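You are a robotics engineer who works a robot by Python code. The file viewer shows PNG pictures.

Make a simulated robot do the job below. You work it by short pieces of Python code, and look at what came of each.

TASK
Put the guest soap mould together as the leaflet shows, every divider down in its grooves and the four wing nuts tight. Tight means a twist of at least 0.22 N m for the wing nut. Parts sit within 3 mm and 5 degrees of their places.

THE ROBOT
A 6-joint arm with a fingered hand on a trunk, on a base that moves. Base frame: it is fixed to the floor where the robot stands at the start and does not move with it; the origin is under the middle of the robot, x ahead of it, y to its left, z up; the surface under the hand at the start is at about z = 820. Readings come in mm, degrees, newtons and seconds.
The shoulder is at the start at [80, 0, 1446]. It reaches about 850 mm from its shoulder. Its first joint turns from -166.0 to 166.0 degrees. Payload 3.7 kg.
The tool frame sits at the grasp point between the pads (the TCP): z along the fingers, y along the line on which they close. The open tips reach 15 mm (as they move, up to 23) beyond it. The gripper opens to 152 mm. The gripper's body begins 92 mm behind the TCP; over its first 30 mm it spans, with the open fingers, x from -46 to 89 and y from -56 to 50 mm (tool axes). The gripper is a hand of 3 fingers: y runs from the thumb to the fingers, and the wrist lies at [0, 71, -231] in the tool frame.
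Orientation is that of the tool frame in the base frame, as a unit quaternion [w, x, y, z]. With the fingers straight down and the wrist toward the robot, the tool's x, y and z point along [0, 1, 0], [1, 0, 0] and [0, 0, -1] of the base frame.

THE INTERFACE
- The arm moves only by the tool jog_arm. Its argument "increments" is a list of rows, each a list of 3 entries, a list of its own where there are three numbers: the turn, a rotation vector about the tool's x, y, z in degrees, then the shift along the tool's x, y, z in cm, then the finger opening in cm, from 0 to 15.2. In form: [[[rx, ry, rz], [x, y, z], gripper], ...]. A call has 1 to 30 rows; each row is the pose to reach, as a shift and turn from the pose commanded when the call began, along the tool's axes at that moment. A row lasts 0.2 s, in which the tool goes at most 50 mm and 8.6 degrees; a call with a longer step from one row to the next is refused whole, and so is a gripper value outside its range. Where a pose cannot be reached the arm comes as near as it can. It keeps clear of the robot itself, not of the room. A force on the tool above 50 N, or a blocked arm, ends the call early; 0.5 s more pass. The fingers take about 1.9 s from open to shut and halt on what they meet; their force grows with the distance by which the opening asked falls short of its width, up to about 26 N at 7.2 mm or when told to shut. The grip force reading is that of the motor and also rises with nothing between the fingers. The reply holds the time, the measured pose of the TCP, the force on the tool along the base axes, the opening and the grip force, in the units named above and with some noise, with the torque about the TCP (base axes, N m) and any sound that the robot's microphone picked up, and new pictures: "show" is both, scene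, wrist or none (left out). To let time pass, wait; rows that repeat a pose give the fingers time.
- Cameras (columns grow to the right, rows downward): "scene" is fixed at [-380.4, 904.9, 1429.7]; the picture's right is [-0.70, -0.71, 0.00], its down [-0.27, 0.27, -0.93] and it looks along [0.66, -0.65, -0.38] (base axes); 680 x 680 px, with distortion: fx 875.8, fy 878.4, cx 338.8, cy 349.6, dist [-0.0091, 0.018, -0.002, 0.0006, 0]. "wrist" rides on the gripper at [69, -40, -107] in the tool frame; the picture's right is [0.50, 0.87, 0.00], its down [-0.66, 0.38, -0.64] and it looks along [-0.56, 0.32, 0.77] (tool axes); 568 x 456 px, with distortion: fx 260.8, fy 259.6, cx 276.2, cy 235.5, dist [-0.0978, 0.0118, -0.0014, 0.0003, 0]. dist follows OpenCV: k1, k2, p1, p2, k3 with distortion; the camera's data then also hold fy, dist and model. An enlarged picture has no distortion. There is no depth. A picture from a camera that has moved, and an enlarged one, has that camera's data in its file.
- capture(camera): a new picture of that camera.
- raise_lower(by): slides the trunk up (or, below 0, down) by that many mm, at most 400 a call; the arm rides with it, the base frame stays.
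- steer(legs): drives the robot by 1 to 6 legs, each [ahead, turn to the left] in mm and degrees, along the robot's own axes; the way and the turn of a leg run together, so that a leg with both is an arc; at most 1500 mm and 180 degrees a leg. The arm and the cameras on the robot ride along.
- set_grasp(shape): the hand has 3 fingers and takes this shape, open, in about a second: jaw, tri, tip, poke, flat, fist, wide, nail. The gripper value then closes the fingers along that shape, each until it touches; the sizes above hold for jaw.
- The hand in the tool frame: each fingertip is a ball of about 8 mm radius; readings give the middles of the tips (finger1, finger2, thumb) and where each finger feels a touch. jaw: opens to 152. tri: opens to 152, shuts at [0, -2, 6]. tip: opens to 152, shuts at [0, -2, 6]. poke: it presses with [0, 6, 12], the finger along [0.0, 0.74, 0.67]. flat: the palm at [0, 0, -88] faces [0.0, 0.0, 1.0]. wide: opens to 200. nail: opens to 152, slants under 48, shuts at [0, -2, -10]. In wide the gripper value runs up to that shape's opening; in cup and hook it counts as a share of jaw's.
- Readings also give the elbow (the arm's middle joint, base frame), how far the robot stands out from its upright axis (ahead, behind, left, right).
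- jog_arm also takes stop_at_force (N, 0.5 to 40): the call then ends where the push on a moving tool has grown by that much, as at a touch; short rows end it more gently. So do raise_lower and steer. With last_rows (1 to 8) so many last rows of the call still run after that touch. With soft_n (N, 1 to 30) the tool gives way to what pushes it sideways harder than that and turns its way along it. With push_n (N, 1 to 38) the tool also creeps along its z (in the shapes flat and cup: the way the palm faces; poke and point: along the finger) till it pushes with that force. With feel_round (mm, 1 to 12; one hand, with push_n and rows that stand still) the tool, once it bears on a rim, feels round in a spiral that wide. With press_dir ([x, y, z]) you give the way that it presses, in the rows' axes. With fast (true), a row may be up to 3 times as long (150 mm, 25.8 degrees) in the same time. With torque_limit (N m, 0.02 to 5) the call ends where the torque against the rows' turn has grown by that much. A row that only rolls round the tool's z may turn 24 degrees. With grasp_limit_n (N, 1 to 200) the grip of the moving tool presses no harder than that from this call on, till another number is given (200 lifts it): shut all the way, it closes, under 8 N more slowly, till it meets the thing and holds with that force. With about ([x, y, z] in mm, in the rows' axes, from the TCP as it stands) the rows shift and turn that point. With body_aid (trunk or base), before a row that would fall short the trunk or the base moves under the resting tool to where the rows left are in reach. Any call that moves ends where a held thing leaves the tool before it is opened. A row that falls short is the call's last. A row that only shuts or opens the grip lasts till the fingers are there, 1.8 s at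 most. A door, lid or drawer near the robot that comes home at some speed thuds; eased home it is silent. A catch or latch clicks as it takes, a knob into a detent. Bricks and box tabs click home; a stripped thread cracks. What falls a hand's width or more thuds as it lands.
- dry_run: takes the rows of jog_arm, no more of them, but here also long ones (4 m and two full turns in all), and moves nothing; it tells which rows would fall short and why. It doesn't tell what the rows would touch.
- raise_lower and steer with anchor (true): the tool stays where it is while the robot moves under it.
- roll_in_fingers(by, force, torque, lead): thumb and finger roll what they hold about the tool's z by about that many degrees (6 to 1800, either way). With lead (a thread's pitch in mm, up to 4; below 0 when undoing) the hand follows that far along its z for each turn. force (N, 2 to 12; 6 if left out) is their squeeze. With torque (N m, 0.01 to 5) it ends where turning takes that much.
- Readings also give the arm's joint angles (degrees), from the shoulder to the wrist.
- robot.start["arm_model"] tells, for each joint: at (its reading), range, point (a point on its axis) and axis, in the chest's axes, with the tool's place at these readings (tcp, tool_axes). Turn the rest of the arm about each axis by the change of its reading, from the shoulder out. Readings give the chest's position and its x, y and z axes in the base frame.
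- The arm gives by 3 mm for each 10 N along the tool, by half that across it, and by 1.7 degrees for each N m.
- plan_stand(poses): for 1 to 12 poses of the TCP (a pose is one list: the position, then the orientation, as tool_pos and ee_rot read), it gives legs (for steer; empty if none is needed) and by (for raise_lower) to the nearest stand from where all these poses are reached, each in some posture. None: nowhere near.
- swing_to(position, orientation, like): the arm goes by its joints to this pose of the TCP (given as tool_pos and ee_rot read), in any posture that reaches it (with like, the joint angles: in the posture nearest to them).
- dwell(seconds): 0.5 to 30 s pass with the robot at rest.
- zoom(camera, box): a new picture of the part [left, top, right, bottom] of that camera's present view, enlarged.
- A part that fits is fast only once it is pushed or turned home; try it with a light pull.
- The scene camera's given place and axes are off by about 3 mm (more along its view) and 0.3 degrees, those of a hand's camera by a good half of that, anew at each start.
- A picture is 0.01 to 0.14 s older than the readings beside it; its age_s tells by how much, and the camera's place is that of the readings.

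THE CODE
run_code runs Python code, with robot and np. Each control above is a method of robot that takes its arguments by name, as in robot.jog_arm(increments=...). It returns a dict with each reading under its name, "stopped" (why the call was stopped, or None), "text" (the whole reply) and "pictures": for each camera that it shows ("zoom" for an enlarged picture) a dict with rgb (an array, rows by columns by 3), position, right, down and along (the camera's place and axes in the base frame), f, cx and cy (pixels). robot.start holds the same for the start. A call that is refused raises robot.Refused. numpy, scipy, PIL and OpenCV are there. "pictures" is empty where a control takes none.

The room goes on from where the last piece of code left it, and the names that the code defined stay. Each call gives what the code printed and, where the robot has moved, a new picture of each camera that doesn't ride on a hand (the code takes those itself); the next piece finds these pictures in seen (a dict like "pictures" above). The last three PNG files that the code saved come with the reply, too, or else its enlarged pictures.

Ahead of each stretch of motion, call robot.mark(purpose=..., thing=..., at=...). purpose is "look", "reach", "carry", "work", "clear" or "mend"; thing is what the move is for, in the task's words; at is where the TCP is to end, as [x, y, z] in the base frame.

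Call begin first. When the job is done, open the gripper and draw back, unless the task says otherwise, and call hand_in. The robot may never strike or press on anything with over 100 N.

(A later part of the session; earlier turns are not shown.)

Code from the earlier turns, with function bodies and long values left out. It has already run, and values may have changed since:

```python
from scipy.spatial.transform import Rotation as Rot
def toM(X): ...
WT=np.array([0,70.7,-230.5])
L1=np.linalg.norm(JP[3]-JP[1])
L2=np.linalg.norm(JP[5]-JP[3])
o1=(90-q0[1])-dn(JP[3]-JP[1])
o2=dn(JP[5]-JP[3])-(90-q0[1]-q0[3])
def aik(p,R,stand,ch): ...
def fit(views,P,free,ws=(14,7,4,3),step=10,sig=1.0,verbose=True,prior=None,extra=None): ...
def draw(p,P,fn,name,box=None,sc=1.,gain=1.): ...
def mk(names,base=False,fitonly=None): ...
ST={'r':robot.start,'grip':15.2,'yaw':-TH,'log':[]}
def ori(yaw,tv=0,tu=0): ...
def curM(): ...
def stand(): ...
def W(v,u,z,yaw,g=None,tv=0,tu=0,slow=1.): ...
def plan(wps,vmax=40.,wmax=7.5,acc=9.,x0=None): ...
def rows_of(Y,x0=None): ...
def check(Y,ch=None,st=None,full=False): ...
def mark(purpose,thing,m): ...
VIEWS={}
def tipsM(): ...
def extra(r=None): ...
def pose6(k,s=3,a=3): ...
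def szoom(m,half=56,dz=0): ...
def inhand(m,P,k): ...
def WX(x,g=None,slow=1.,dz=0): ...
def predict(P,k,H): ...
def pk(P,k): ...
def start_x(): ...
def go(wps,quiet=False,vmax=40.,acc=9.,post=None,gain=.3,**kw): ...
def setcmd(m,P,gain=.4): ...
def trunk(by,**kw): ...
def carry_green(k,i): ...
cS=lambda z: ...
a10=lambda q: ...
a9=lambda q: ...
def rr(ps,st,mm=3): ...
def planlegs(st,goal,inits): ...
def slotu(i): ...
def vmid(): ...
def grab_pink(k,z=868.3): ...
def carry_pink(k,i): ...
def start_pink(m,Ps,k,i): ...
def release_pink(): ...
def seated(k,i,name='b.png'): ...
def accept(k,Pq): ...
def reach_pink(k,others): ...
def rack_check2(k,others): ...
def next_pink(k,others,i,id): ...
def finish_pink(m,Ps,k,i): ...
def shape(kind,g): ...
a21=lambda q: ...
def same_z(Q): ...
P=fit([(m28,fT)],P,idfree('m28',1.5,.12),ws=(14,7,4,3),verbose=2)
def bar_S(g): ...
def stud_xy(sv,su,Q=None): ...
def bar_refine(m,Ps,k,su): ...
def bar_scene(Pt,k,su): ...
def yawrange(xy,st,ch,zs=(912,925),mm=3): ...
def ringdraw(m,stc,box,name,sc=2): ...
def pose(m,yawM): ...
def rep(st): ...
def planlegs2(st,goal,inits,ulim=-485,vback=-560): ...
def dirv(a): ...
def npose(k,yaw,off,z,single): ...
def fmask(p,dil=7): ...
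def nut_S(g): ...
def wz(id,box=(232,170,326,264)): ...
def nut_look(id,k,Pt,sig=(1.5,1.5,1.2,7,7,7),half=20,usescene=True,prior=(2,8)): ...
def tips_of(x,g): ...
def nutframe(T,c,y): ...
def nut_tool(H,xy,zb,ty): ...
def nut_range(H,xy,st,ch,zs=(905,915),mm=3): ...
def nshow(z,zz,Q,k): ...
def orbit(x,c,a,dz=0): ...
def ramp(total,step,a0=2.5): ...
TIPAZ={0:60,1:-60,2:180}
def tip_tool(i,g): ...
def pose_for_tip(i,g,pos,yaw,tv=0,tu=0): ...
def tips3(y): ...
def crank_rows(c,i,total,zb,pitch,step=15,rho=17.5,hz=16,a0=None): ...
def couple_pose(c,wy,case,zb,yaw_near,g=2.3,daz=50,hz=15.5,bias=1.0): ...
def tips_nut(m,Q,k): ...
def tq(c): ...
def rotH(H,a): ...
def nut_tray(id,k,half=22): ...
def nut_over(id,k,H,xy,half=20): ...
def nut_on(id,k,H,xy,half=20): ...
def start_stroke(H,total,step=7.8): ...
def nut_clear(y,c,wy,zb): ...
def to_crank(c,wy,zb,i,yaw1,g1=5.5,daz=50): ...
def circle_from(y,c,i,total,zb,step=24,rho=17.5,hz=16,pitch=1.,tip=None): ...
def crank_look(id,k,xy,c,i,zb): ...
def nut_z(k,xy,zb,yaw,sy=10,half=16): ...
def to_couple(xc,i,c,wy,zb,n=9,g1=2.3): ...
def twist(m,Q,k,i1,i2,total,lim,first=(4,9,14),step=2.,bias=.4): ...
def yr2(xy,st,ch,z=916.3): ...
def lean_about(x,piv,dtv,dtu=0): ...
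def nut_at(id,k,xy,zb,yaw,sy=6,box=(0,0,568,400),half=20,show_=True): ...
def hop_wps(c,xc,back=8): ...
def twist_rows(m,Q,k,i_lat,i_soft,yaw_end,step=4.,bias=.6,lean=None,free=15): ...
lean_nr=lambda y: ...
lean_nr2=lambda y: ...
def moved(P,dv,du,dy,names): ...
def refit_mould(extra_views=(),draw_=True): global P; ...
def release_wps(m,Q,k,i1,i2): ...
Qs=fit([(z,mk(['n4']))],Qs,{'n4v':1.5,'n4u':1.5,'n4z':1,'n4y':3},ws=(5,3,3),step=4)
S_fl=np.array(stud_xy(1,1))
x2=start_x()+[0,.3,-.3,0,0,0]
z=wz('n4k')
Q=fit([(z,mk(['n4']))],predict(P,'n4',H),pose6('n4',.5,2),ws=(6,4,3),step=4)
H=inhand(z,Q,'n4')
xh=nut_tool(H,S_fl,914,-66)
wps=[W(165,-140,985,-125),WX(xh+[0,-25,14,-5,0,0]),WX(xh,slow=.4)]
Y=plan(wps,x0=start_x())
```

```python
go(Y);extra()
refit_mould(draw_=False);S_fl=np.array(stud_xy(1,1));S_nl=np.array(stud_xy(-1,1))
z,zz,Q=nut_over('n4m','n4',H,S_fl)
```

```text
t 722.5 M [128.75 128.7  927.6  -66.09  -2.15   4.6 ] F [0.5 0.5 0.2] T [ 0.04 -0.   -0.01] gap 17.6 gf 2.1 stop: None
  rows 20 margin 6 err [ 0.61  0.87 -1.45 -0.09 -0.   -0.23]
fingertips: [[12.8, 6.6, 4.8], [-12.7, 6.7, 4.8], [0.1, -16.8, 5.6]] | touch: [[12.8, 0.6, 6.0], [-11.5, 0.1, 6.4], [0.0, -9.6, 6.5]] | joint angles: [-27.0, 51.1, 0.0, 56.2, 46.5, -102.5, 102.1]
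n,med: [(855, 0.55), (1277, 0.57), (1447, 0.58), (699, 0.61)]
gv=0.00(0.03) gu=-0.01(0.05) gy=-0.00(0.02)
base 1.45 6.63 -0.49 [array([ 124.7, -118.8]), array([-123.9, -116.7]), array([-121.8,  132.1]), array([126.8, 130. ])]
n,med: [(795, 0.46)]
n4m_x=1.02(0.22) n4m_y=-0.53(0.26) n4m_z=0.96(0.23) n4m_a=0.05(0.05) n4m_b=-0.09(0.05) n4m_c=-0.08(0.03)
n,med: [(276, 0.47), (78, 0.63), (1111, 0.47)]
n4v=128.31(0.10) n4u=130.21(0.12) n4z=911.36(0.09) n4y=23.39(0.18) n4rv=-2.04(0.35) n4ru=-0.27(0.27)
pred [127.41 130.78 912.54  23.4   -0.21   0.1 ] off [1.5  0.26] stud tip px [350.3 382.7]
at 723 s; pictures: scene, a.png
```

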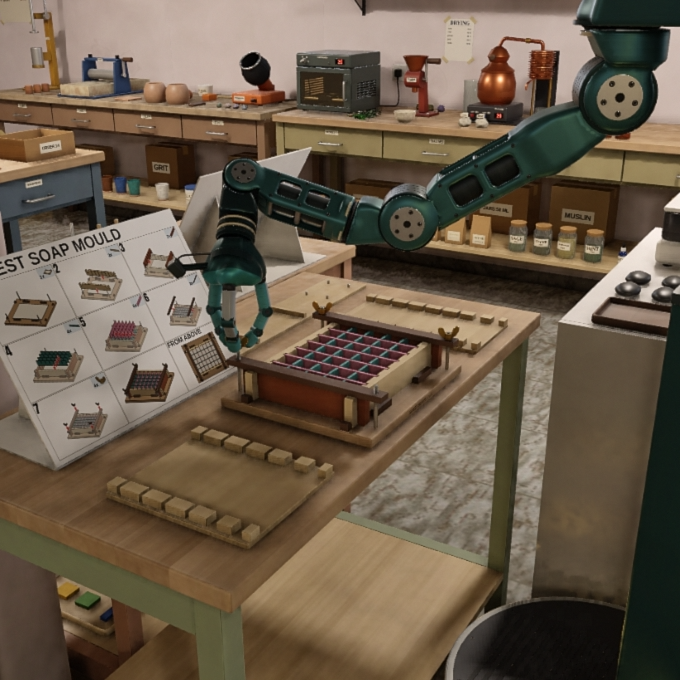

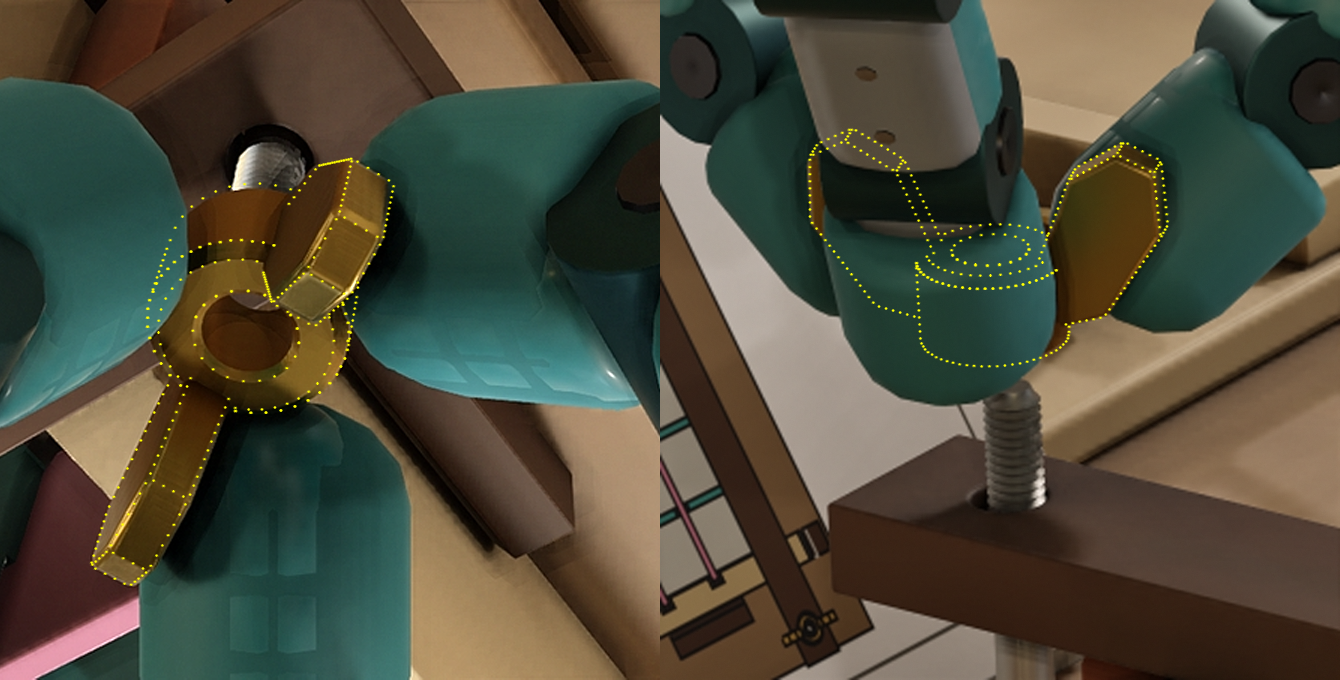

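```python
H=inhand(z,Q,'n4');print(H[1],Rot.from_matrix(H[0]).as_euler('ZYX',degrees=True))
setcmd(z,Q,.7)
xs=[nut_tool(H,S_fl,zb,-66) for zb in (909.3,904,900,897)]
r=go([WX(xs[0],slow=.03),WX(xs[1],slow=.03),WX(xs[2],slow=.04),WX(xs[3],slow=.02)],stop_at_force=1.5);extra()
z,zz,Q=nut_on('n4n','n4',H,S_fl);print(tipsM().round(1))
```

```text
[-0.06 -0.86 15.09] [  0.48   0.47 172.73]
visual tool [129.31 128.21 926.3  -66.09  -2.26   4.72] minus fused [ 0.56 -0.49 -1.3  -0.01 -0.11  0.12] minus chain [ 0.98  0.12 -2.31 -0.07 -0.11 -0.05]
t 727.2 M [127.34 127.53 914.08 -66.17  -3.25   6.4 ] F [-0.9  0.9  1.3] T [0.01 0.01 0.  ] gap 17.6 gf 2.0 stop: stopped in row 21: the force on the tool changed by as much as was asked; the commanded pose now lies on the row's line, as far along as the tool got
  rows 21 margin 13 err [-0.74  0.04 -0.   -0.17  0.08 -0.08]
fingertips: [[11.6, 6.8, 5.0], [-12.5, 7.5, 5.1], [0.4, -17.1, 6.1]] | touch: [[11.0, 0.6, 5.1], [-11.0, -0.5, 5.8], [0.2, -10.4, 6.8]] | joint angles: [-26.1, 50.3, 0.0, 54.1, 48.3, -101.0, 100.1] | stopped in row 21: the force on the tool changed by as much as was asked; the commanded pose now lies on the row's line, as far along as the tool got
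n,med: [(422, 0.6), (90, 0.45)]
n4v=126.11(0.34) n4u=130.67(0.44) n4z=898.67(0.23) n4y=23.53(0.17) n4rv=0.25(0.31) n4ru=0.35(0.28)
pred [126.08 129.97 899.21  23.32  -0.1   -0.02] off [-0.7   0.72]
[[140.4 126.6 908.2]
 [118.6 116.2 908.2]
 [120.5 143.9 910.2]]
at 727 s; pictures: scene, a.png
```

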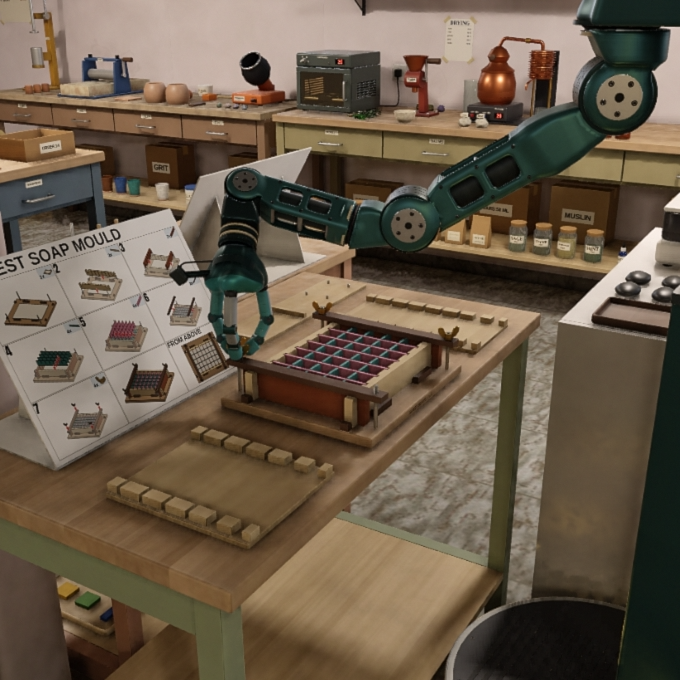

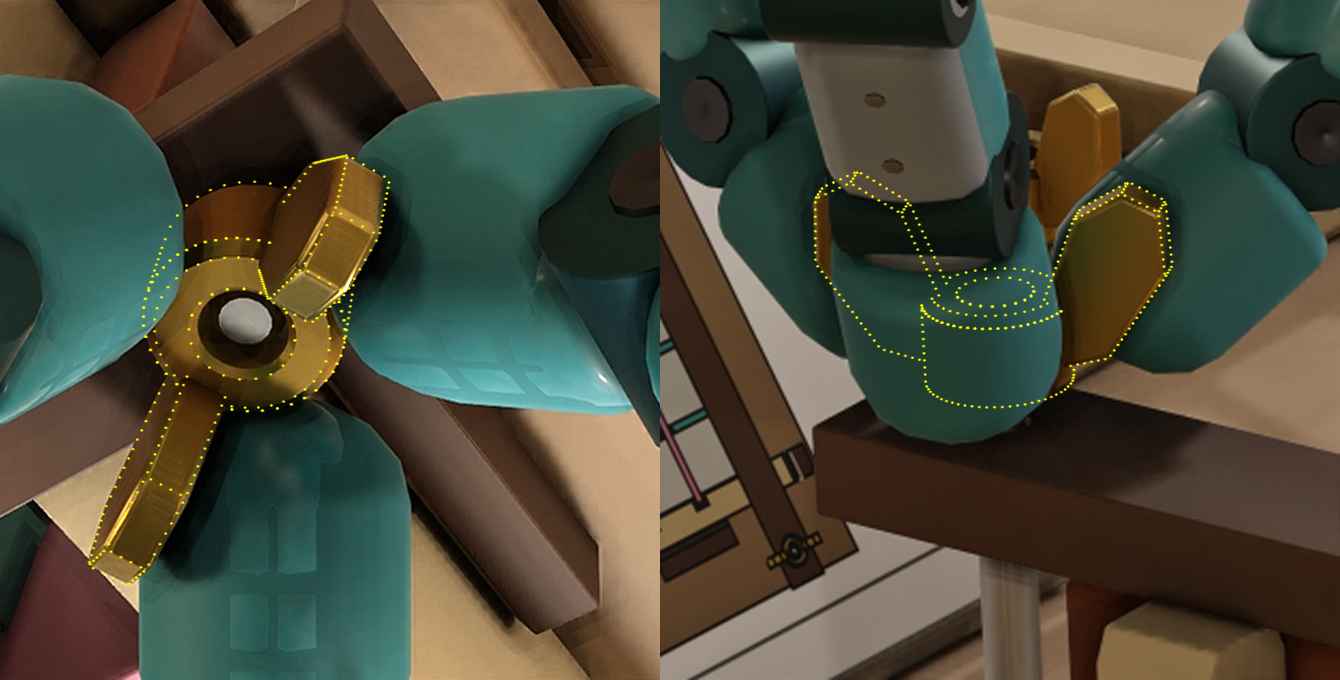

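```python
H=inhand(z,Q,'n4')
r=start_stroke(H,60)
z,zz,Q=nut_on('n4n','n4',H,S_fl);print(tipsM().round(1))
def to_crank2(c,wy,zb,i,yaw1,g1=10.5,inward=3.5,rho=16.5,hz=14.8,daz=62,vb=True):
    x0=start_x();y0=np.r_[x0+[0,0,2.5,0,0,0],2.6];t0=tips3(y0)[i];Y=[y0]
    c2=c-inward*dirv(yaw1+TIPAZ[i]);az=np.degrees(np.arctan2(*(t0[:2]-c2)[::-1]));a1=wy+daz;a1+=180*np.round((az-a1)/180);a1=min(a1,az+25);r0=np.linalg.norm(t0[:2]-c2)
    gs=np.r_[3.7,np.linspace(5.0,g1,5),g1];ss=(.05,.18,.38,.6,.8,.94,1.);rs=(r0+2,r0+2,r0+1,(r0+rho)/2+1.5,rho+3,rho+1.5,rho+.5)
    for s,g,rr_ in zip(ss,gs,rs):
        k=min(1,.2+s*1.1);o=x0[3:]*(1-s)+np.array([yaw1,0,0])*s
        Y.append(np.r_[pose_for_tip(i,g,np.r_[c2+rr_*dirv(az+(a1-az)*k),t0[2]*(1-k)+k*(zb+hz)],*o),g])
    if vb:
        for y in Y: print(y.round(1),np.array(nut_clear(y,c,wy,zb)),(tips3(y)[:,2]).round(0))
    return np.array(Y),c2
ST['chain']=curM();c=S_fl+[-.3,.4]
Y,c2=to_crank2(c,Q['n4y'],898.4,2,-116)
Y2=np.vstack([Y,circle_from(Y[-1],c2,2,440,898.4,step=22,rho=16.5,hz=14.8)]);check(Y2);print(robot.dry_run(increments=rows_of(Y2,start_x()))['text'].split('\n')[0])
```

```text
10 rows; min margin 14.2 at row 9; max joint step 7
t 729.7 M [ 124.65  126.88  913.82 -126.08    3.87    6.47] F [0.1 0.7 1.8] T [ 0.04 -0.02  0.01] gap 16.0 gf 3.0 stop: None
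  rows 10 margin 14 err [-0.28 -0.64 -0.26 -0.08 -0.08  0.35]
fingertips: [[10.8, 6.1, 5.5], [-12.5, 7.5, 5.1], [0.4, -17.1, 6.1]] | touch: [[6.4, 0.9, 5.1], [-12.2, 0.3, 5.5], [-1.4, -10.5, 6.4]] | joint angles: [-31.8, 33.2, 0.0, 88.0, 19.6, -77.6, 158.0]
n,med: [(428, 0.6), (291, 0.57)]
n4v=126.09(0.34) n4u=130.70(0.43) n4z=898.62(0.22) n4y=-26.77(0.12) n4rv=-0.16(0.24) n4ru=0.08(0.20)
pred [126.23 129.68 898.89 -36.37   0.59   0.65] off [-0.72  0.75]
[[130.2 116.3 907.4]
 [110.5 128.8 907.9]
 [135.4 141.  910. ]]
[ 124.6  126.9  916.3 -126.1    3.9    6.5    2.6] [14.9  9.2 11.4] [909. 909. 913.]
[ 124.4  122.7  915.8 -125.6    3.7    6.1    3.7] [22.5 15.9 13.3] [908. 908. 913.]
[ 122.1  116.4  915.6 -124.3    3.2    5.3    5. ] [34.1 26.9 13.4] [908. 908. 913.]
[ 119.9  108.1  915.9 -122.3    2.4    4.     6.4] [47.8 40.  12.5] [908. 908. 913.]
[ 117.5   98.8  916.7 -120.     1.5    2.6    7.8] [62.4 54.4 10.8] [910. 909. 913.]
[ 115.5   90.7  917.8 -118.     0.8    1.3    9.1] [75.7 67.9 10. ] [911. 911. 913.]
[ 112.4   83.2  918.7 -116.6    0.2    0.4   10.5] [88.4 81.5  8.7] [913. 912. 913.]
[ 112.2   82.4  919.2 -116.     0.     0.    10.5] [88.9 82.7  7.9] [913. 913. 913.]
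29 rows; min margin 13.9 at row 0; max joint step 3
every row is in reach
at 730 s; pictures: scene, a.png
```

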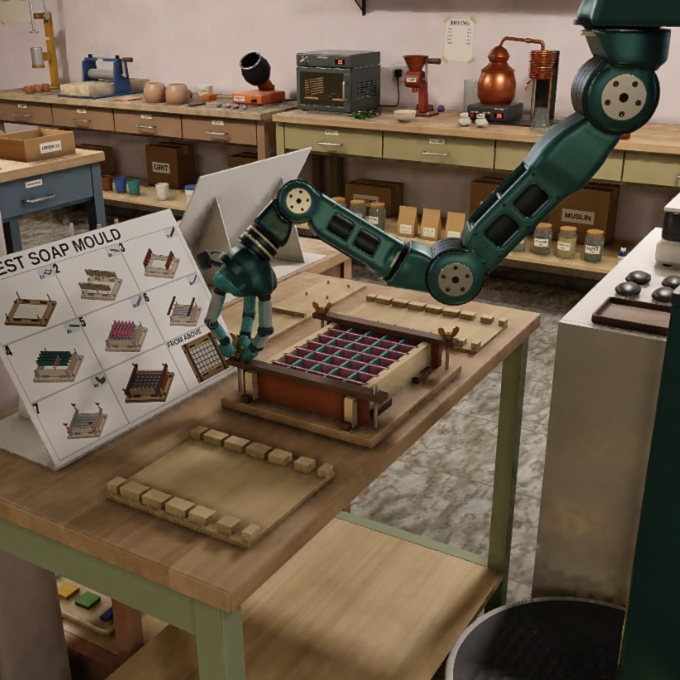

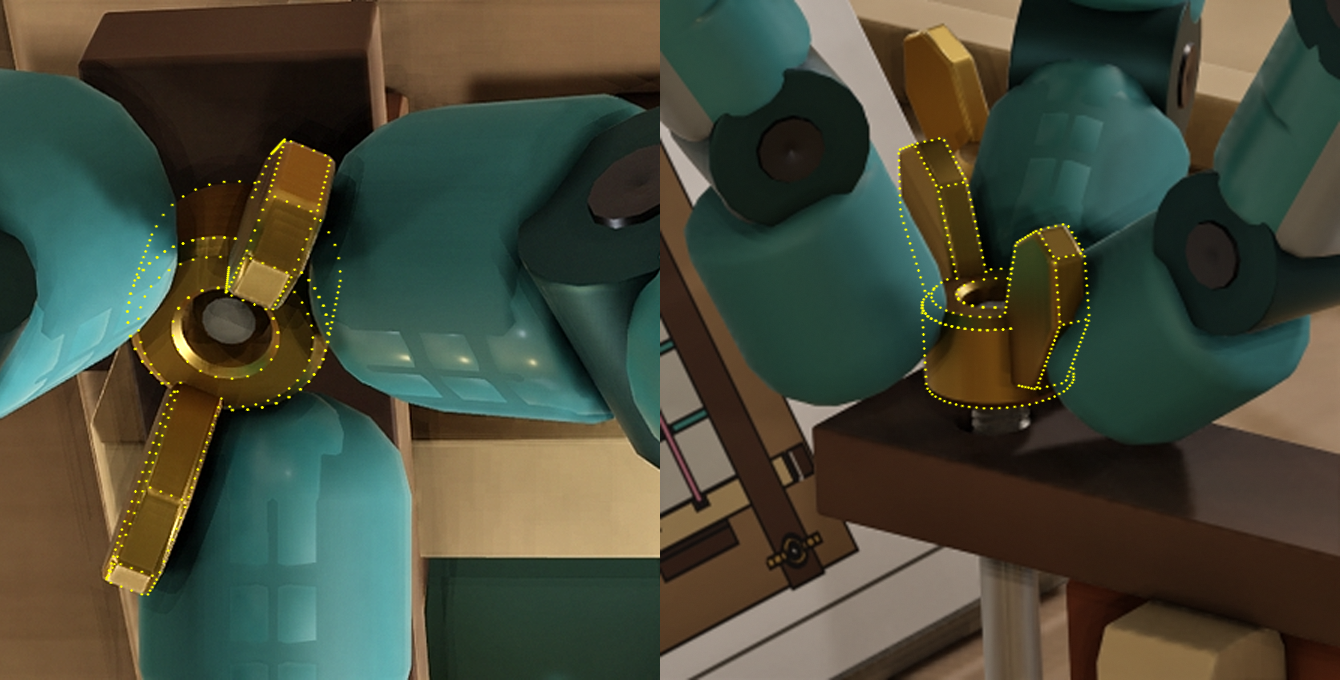

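```python
print('elbow now',toM(np.array(ST['r']['elbow'])).round(),ST['r']['joint angles'],L1,L2,o1,o2)
def elbow_of(x,st=None,ch=None):
    s,c_=stand();s=st or s;ch=ch or c_;q=aik(x[:3],ori(*x[3:6]),s,ch);sh=np.array([s[0]+80*np.cos(np.radians(s[2])),s[1]+80*np.sin(np.radians(s[2])),ch]);w=x[:3]+ori(*x[3:6])@WT
    az=np.radians(s[2]-q[0]);a=np.radians(90-q[1]-o1);return sh+L1*np.array([np.cos(a)*np.cos(az),np.cos(a)*np.sin(az),-np.sin(a)]),w
print(elbow_of(curM()))
c=np.array([126.3,130.5]);Y,c2=to_crank2(c,Q['n4y'],898.5,2,-116,inward=2.2,rho=17,hz=15.3,vb=False)
Y2=np.vstack([Y,circle_from(Y[-1],c2,2,440,898.5,step=22,rho=17,hz=15.3)]);check(Y2)
E=np.array([elbow_of(y)[0] for y in Y2]);print(E.min(0).round(),E.max(0).round())
```

```text
elbow now [-146.  -73. 1027.] [-31.8, 33.2, 0.0, 88.0, 19.6, -77.6, 158.0] 343.1544987319852 264.0600499886342 5.877135319895572 7.636734639486949
(array([-145.49,  -69.68, 1027.09]), array([  67.8 ,   44.32, 1133.09]))
29 rows; min margin 13.9 at row 0; max joint step 3
[-155.  -93. 1014.] [-132.  -69. 1033.]
at 730 s; pictures: none, as the robot has not moved
```

```python
wy=Q['n4y'];mark('work','wing nut',Y2[-1]);r=go(Y2);extra()
def crank_look(id,k,xy,i,zb,sy=16):
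    t=tipsM()[i];az=np.degrees(np.arctan2(*(t[:2]-xy)[::-1]));print('az %.1f rho %.1f'%(az,np.linalg.norm(t[:2]-xy)))
    m,zz,Q=nut_at(id,k,xy,zb,az-42,sy=sy);tips_nut(m,Q,k);return m,zz,Q
m,zz,Q=crank_look('n4c','n4',c,2,897.4)
```

```text
t 735.8 M [ 111.52   62.43  917.24 -116.      0.12   -0.21] F [1.4 2.2 0.1] T [ 0.01  0.01 -0.09] gap 105.3 gf 0.0 stop: None
  rows 29 margin 14 err [ 0.77  0.52 -1.34  0.    0.12 -0.21]
fingertips: [[52.4, 30.6, 6.7], [-51.7, 30.5, 6.4], [-0.6, -61.2, 5.6]] | touch: [-, -, [-5.1, -56.6, 5.7]] | joint angles: [-26.0, 33.2, 0.0, 91.9, 25.1, -92.7, 146.9]
az -48.1 rho 17.2
n,med: [(20, 0.53), (450, 0.44)]
n4v=126.24(0.19) n4u=130.64(0.25) n4z=897.41(0.13) n4y=-81.63(0.15)
tips [[121.3, 1.6, 12.7], [62.5, -84.3, 12.7], [15.6, 9.7, 13.4]]
at 736 s; pictures: scene, a.png
```

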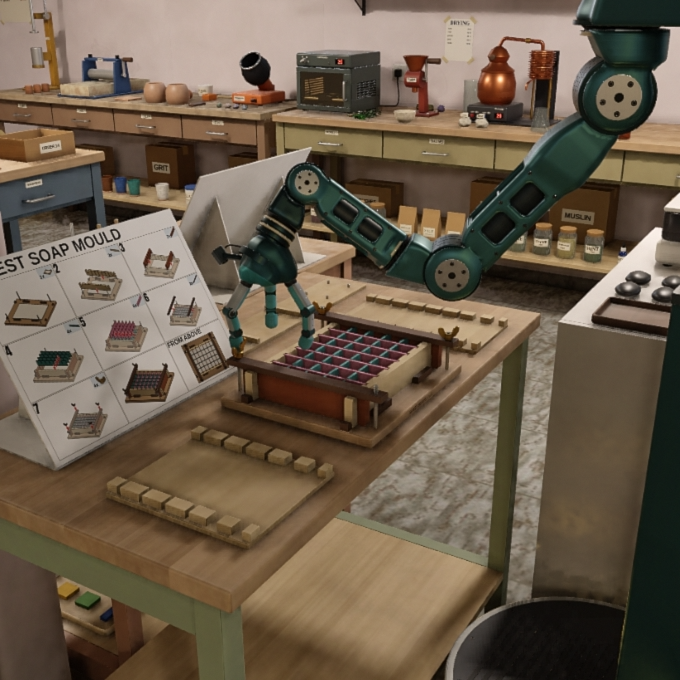

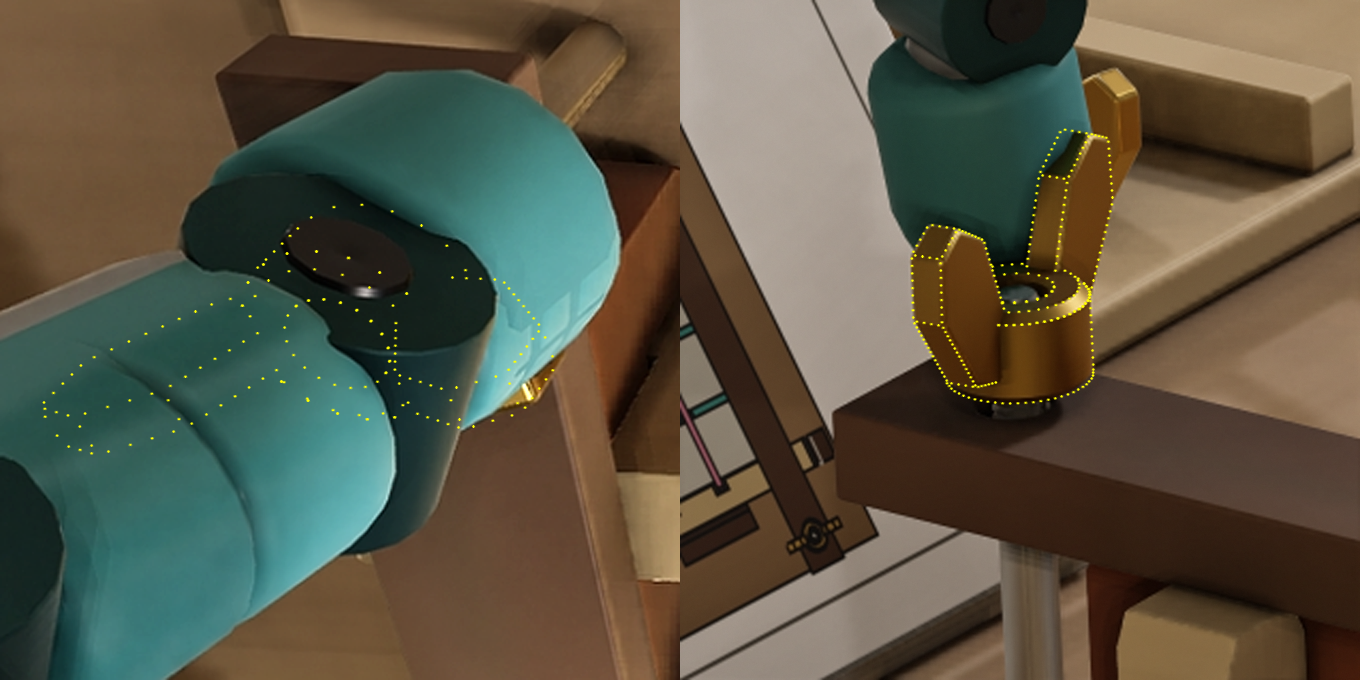

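```python
y=np.r_[start_x(),ST['grip']];Y2=circle_from(y,c2,2,660,897.4,step=24,rho=16.8,hz=16);check(Y2)
r=go(Y2);extra();m,zz,Q=crank_look('n4c','n4',c,2,895.6)
```

```text
29 rows; min margin 19.6 at row 3; max joint step 2
t 742.7 M [ 114.5    80.1   915.86 -115.65    0.02   -0.25] F [0.4 2.  0.6] T [-0.01 -0.02  0.07] gap 106.0 gf 0.0 stop: None
  rows 29 margin 20 err [-0.4   1.81 -1.7   0.35  0.02 -0.25]
fingertips: [[52.4, 30.6, 6.7], [-51.7, 30.5, 6.4], [0.4, -63.9, 5.6]] | touch: [-, -, [2.7, -56.9, 5.6]] | joint angles: [-27.8, 34.7, 0.0, 88.6, 24.3, -90.7, 147.3]
az 23.4 rho 17.7
n,med: [(302, 0.55), (476, 0.49)]
n4v=126.37(0.19) n4u=130.42(0.24) n4z=895.48(0.13) n4y=-14.22(0.17)
tips [[46.9, -92.2, 13.4], [-55.1, -71.4, 13.4], [14.7, 10.8, 14.0]]
at 743 s; pictures: scene, a.png
```

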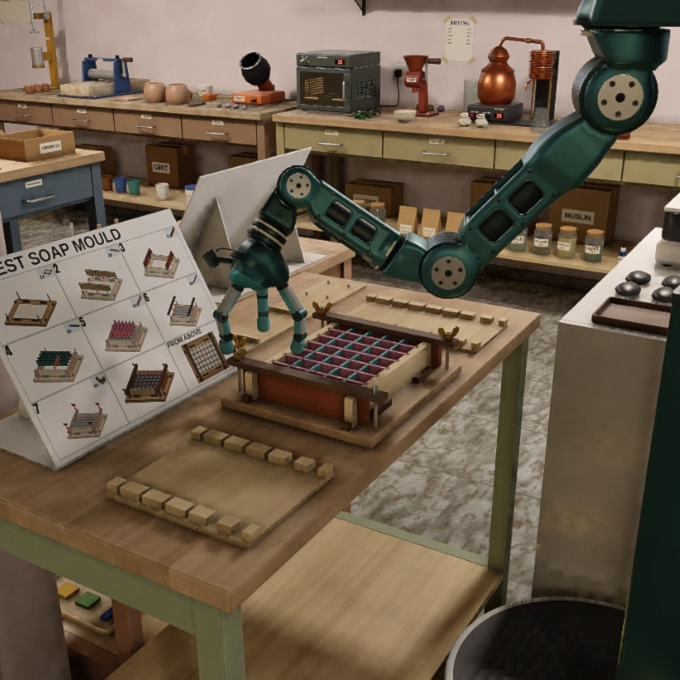

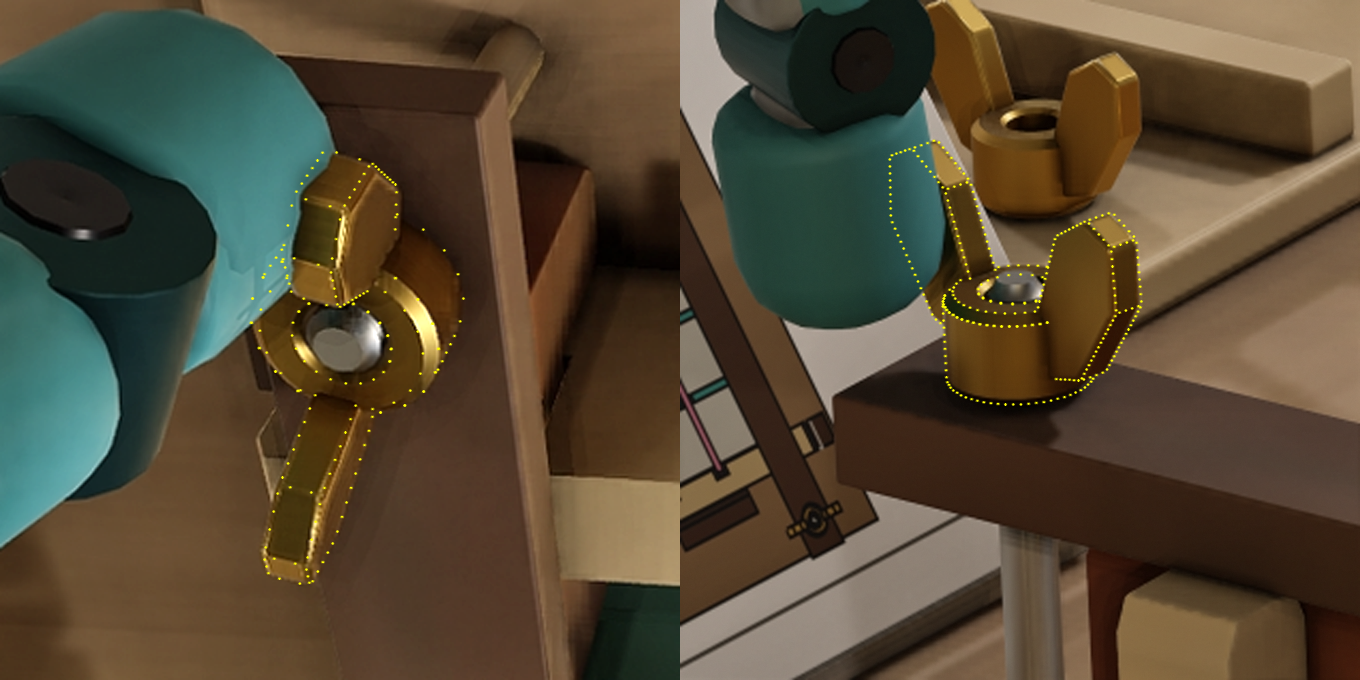

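```python
def bar_end(xy,k):
    zz=szoom([*xy,895],17);Q=fit([(zz,mk([k]))],P,{k+'z':2,k+'v':1,k+'u':.3},ws=(14,8,4,3),step=4,verbose=False);print('bar end dz %.2f'%(Q[k+'z']-P[k+'z']));return zz,Q
bar_end(S_nl,'B2')
y=np.r_[start_x(),ST['grip']];Y2=circle_from(y,c2,2,305,895.5,step=20,rho=16.8,hz=16);check(Y2)
r=go(Y2);extra();m,zz,Q=crank_look('n4c','n4',c,2,894.7)
zb,Qb=bar_end(S_nl,'B2');draw(zb,P,mk(['B2']),'b.png')
```

```text
bar end dz -0.18
17 rows; min margin 19.9 at row 7; max joint step 2
t 747.1 M [ 101.31   91.72  916.41 -115.6    -0.09   -0.27] F [-1.6  1.1  0.6] T [ 0.04 -0.01  0.16] gap 106.2 gf 0.1 stop: None
  rows 17 margin 20 err [-2.56  1.87 -0.32  0.29 -0.09 -0.19]
fingertips: [[52.4, 30.6, 6.7], [-51.7, 30.5, 6.4], [0.5, -63.3, 6.0]] | touch: [-, -, [7.1, -62.0, 4.1]] | joint angles: [-29.7, 33.7, 0.0, 90.5, 23.3, -91.0, 149.2]
az 81.2 rho 18.3
n,med: [(363, 0.33), (420, 0.44)]
n4v=126.52(0.19) n4u=130.40(0.24) n4z=894.62(0.13) n4y=53.90(0.29)
tips [[-67.0, -60.0, 14.6], [-86.0, 42.3, 14.9], [15.8, 8.2, 15.0]]
bar end dz -0.18
at 747 s; pictures: scene, a.png, b.png
```

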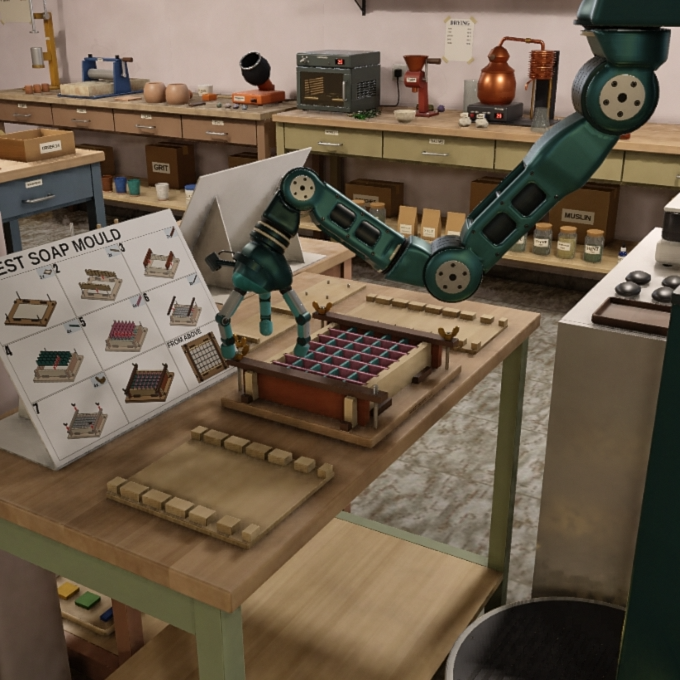

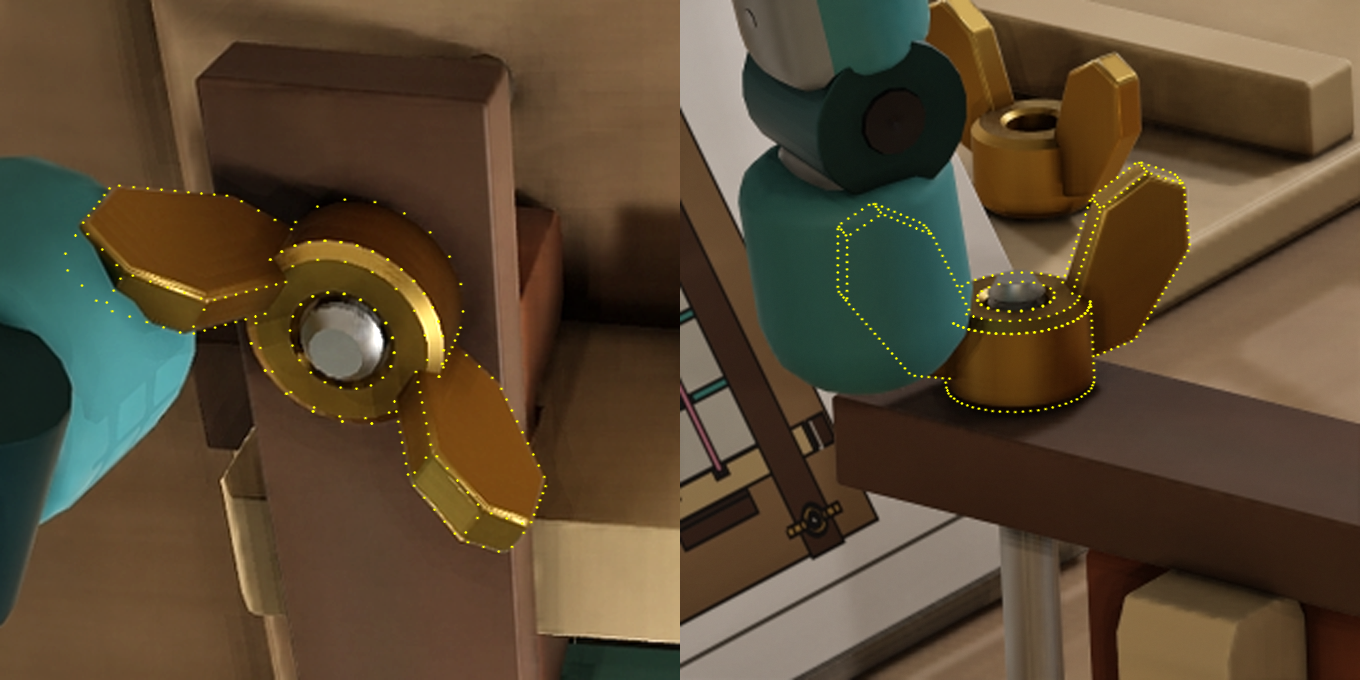

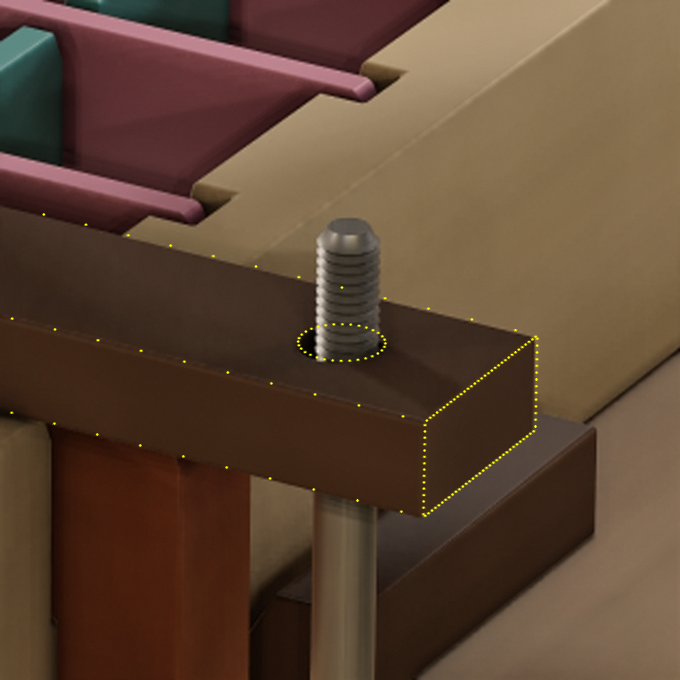

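```python
import inspect
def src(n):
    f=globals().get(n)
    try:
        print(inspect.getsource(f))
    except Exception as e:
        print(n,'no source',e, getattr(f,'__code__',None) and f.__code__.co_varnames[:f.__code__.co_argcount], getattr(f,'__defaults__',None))
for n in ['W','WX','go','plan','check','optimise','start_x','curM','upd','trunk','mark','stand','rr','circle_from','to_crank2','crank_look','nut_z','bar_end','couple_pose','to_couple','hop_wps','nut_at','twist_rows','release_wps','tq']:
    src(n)
```

```text
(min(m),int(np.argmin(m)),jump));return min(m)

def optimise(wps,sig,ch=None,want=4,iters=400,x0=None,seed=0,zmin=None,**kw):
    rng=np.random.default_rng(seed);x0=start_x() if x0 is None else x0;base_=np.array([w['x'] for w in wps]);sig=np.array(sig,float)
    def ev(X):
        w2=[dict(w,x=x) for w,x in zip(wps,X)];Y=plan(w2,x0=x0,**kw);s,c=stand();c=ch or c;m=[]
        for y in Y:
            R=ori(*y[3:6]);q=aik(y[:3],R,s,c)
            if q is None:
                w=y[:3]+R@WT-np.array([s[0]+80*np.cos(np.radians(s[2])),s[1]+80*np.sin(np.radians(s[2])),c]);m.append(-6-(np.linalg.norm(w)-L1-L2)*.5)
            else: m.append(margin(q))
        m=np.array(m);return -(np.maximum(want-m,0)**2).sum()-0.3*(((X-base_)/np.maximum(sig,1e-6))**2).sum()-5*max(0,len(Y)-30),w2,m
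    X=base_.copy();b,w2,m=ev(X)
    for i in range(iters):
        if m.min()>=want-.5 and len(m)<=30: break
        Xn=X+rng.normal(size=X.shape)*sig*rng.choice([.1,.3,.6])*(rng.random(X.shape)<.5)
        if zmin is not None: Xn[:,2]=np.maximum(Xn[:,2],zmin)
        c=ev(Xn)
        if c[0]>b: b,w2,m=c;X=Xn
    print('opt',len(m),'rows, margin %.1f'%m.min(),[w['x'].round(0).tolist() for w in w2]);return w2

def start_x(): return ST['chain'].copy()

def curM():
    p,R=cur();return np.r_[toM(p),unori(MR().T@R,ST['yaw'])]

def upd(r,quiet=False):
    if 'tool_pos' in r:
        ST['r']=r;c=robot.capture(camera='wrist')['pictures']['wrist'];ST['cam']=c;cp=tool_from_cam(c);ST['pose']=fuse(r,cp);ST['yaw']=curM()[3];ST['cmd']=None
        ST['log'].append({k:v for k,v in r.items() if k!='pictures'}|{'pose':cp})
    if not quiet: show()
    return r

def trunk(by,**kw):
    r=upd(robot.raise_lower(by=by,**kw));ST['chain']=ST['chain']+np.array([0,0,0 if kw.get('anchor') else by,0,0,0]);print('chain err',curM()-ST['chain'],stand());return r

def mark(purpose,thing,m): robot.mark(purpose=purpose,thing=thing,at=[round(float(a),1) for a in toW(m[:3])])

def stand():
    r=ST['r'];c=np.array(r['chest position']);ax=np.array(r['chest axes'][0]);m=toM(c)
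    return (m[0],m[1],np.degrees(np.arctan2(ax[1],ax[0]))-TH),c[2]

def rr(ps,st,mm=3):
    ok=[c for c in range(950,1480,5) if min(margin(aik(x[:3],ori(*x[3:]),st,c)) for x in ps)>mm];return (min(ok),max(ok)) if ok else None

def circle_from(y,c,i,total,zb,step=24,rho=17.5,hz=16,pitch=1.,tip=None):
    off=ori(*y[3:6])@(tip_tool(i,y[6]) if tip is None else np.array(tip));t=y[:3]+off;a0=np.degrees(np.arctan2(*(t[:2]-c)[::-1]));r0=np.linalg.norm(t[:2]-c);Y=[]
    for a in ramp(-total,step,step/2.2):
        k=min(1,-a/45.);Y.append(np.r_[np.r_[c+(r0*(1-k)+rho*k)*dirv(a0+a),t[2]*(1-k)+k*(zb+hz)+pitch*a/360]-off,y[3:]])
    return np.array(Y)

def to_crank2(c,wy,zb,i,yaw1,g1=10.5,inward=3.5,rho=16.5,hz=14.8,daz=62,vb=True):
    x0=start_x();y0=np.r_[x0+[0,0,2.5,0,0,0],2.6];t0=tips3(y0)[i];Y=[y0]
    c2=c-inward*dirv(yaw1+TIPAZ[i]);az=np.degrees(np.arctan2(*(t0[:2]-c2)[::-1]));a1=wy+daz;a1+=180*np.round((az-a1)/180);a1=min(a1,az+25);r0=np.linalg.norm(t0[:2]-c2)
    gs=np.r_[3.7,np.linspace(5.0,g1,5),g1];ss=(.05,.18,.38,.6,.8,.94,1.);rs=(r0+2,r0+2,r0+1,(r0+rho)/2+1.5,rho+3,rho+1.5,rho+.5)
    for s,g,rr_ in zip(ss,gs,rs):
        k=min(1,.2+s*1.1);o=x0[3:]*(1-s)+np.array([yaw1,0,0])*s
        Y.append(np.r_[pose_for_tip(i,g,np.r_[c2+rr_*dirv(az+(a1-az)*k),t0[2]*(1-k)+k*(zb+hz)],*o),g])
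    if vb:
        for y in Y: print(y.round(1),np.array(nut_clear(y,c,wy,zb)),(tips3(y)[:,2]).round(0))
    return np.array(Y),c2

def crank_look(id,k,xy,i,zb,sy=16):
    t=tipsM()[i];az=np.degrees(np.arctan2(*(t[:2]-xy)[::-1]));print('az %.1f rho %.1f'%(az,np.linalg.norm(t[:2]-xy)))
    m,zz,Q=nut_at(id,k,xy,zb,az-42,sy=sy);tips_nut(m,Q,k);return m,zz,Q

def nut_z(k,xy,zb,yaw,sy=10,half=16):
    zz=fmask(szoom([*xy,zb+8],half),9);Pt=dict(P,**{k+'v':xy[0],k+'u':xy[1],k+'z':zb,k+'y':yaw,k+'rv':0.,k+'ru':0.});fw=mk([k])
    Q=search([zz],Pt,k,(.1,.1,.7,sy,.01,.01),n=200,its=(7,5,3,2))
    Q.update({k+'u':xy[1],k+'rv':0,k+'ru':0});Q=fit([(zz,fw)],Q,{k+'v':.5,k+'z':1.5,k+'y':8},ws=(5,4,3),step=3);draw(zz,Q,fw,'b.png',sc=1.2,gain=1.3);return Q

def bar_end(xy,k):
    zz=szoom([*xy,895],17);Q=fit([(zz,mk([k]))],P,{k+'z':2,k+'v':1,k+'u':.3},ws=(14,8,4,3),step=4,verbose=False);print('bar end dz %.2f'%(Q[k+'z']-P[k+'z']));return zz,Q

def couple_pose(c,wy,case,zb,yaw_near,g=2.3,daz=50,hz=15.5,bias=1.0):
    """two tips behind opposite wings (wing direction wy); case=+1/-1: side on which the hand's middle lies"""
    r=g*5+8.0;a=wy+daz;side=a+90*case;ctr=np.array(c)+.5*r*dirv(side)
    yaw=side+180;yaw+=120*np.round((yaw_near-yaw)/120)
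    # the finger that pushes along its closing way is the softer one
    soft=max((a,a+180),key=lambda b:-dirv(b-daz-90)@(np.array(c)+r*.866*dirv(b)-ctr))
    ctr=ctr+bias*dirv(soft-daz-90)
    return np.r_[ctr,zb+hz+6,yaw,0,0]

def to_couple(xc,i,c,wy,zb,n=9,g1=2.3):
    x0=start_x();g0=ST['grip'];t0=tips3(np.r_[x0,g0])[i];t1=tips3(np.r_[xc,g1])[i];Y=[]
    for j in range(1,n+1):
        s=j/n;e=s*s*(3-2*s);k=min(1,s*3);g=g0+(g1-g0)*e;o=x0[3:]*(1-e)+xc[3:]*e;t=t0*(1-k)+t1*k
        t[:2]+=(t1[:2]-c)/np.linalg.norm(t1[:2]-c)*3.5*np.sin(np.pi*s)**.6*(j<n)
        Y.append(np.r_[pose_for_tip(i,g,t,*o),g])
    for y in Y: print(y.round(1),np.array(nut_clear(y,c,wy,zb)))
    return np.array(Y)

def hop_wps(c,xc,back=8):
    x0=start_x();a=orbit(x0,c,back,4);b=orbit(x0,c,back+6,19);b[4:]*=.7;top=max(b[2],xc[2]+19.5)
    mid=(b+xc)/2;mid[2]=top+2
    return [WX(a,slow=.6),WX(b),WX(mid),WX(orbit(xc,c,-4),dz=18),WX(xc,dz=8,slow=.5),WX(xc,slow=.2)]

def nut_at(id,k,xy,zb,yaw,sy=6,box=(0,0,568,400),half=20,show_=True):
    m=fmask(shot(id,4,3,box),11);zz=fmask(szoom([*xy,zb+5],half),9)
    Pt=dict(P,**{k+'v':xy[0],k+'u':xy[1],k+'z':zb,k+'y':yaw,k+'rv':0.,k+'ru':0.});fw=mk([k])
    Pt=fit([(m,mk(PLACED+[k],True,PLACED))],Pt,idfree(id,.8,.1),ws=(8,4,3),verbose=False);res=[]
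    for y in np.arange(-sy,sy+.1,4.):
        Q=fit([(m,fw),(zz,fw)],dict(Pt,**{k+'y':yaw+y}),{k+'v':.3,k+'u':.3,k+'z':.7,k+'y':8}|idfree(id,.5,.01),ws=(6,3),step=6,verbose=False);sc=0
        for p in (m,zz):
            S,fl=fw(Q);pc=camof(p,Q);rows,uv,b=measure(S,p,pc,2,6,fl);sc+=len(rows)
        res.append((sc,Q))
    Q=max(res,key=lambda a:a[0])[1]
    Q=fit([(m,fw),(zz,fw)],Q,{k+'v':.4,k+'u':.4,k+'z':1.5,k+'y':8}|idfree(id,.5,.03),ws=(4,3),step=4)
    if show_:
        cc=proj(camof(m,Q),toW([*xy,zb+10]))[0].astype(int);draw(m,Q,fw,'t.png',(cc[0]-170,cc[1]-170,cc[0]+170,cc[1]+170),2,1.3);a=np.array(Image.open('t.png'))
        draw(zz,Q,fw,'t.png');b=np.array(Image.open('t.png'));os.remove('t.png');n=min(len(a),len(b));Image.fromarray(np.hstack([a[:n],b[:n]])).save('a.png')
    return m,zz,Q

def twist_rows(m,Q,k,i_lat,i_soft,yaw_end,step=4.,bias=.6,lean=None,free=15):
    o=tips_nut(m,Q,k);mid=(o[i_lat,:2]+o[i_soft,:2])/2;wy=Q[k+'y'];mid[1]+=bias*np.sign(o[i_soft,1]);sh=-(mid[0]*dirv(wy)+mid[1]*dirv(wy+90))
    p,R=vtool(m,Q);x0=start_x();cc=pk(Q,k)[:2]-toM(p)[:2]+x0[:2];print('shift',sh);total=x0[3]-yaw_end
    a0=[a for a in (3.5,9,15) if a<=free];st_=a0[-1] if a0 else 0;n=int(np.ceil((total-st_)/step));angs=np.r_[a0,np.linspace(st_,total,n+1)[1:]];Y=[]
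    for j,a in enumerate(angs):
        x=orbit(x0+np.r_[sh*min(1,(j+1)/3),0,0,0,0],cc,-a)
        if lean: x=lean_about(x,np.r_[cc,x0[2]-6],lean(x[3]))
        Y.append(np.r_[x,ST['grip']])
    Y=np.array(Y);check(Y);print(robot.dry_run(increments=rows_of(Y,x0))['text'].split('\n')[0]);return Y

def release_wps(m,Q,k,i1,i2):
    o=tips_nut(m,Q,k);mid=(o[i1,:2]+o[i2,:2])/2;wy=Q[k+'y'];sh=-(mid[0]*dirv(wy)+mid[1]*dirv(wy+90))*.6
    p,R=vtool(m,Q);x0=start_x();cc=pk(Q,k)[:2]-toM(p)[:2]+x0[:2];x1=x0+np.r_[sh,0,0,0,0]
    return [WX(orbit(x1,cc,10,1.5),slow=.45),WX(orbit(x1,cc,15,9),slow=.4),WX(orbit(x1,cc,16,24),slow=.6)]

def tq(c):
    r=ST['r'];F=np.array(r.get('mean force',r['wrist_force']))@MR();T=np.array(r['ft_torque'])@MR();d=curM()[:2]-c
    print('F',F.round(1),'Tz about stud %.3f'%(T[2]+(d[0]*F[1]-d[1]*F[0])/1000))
at 747 s; pictures: none, as the robot has not moved
```

```python
y=np.r_[start_x(),ST['grip']]
Y=circle_from(y,c2,2,47,894.6,step=16,rho=16.8,hz=16)
check(Y);print(Y.round(1));print(ST['r']['wrist_force'],ST['r']['fingertips'],len(VIEWS),list(VIEWS)[-6:])
print(tips3(Y[-1]).round(1))
```

```text
4 rows; min margin 23.3 at row 0; max joint step 1
[[ 105.6   89.5  916.6 -115.8   -0.    -0.1   10.5]
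 [ 109.3   87.2  916.6 -115.8   -0.    -0.1   10.5]
 [ 112.3   84.   916.6 -115.8   -0.    -0.1   10.5]
 [ 113.6   81.9  916.6 -115.8   -0.    -0.1   10.5]]
[-1.8, 0.7, 0.6] [[52.4, 30.6, 6.7], [-51.7, 30.5, 6.4], [0.5, -63.3, 6.0]] 57 ['n4i', 'n4g', 'n4k', 'n4m', 'n4n', 'n4c']
[[147.8  31.6 910.7]
 [ 53.   77.4 910.6]
 [140.1 136.6 910.5]]
at 747 s; pictures: none, as the robot has not moved
```

```python
mark('work','wing nut',Y[-1])
r=go(Y,stop_at_force=7);extra()
m,zz,Q=crank_look('n4p','n4',c,2,894.6,sy=12)
print(pk(Q,'n4'))
z2,Q2=bar_end(S_nl,'B2')
```

```text
t 748.5 M [ 113.     83.25  916.11 -115.43   -0.07   -0.15] F [-2.6  4.2  1.2] T [0.03 0.04 0.18] gap 105.4 gf 0.1 stop: None
  rows 4 margin 24 err [-0.6   1.38 -0.49  0.38 -0.04 -0.02]
fingertips: [[52.4, 30.6, 6.7], [-51.7, 30.5, 6.4], [-0.2, -61.6, 5.5]] | touch: [-, -, [2.9, -56.9, 6.1]] | joint angles: [-28.1, 34.8, 0.0, 88.4, 24.4, -90.6, 147.4]
az 33.1 rho 15.5
n,med: [(328, 0.51), (545, 0.54)]
n4v=126.48(0.19) n4u=130.41(0.24) n4z=894.52(0.13) n4y=3.56(0.22)
tips [[15.1, -98.4, 14.7], [-75.9, -48.0, 15.1], [13.7, 7.7, 15.8]]
[126.48 130.41 894.52   3.56   0.     0.  ]
bar end dz 0.11
at 748 s; pictures: scene, a.png
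```

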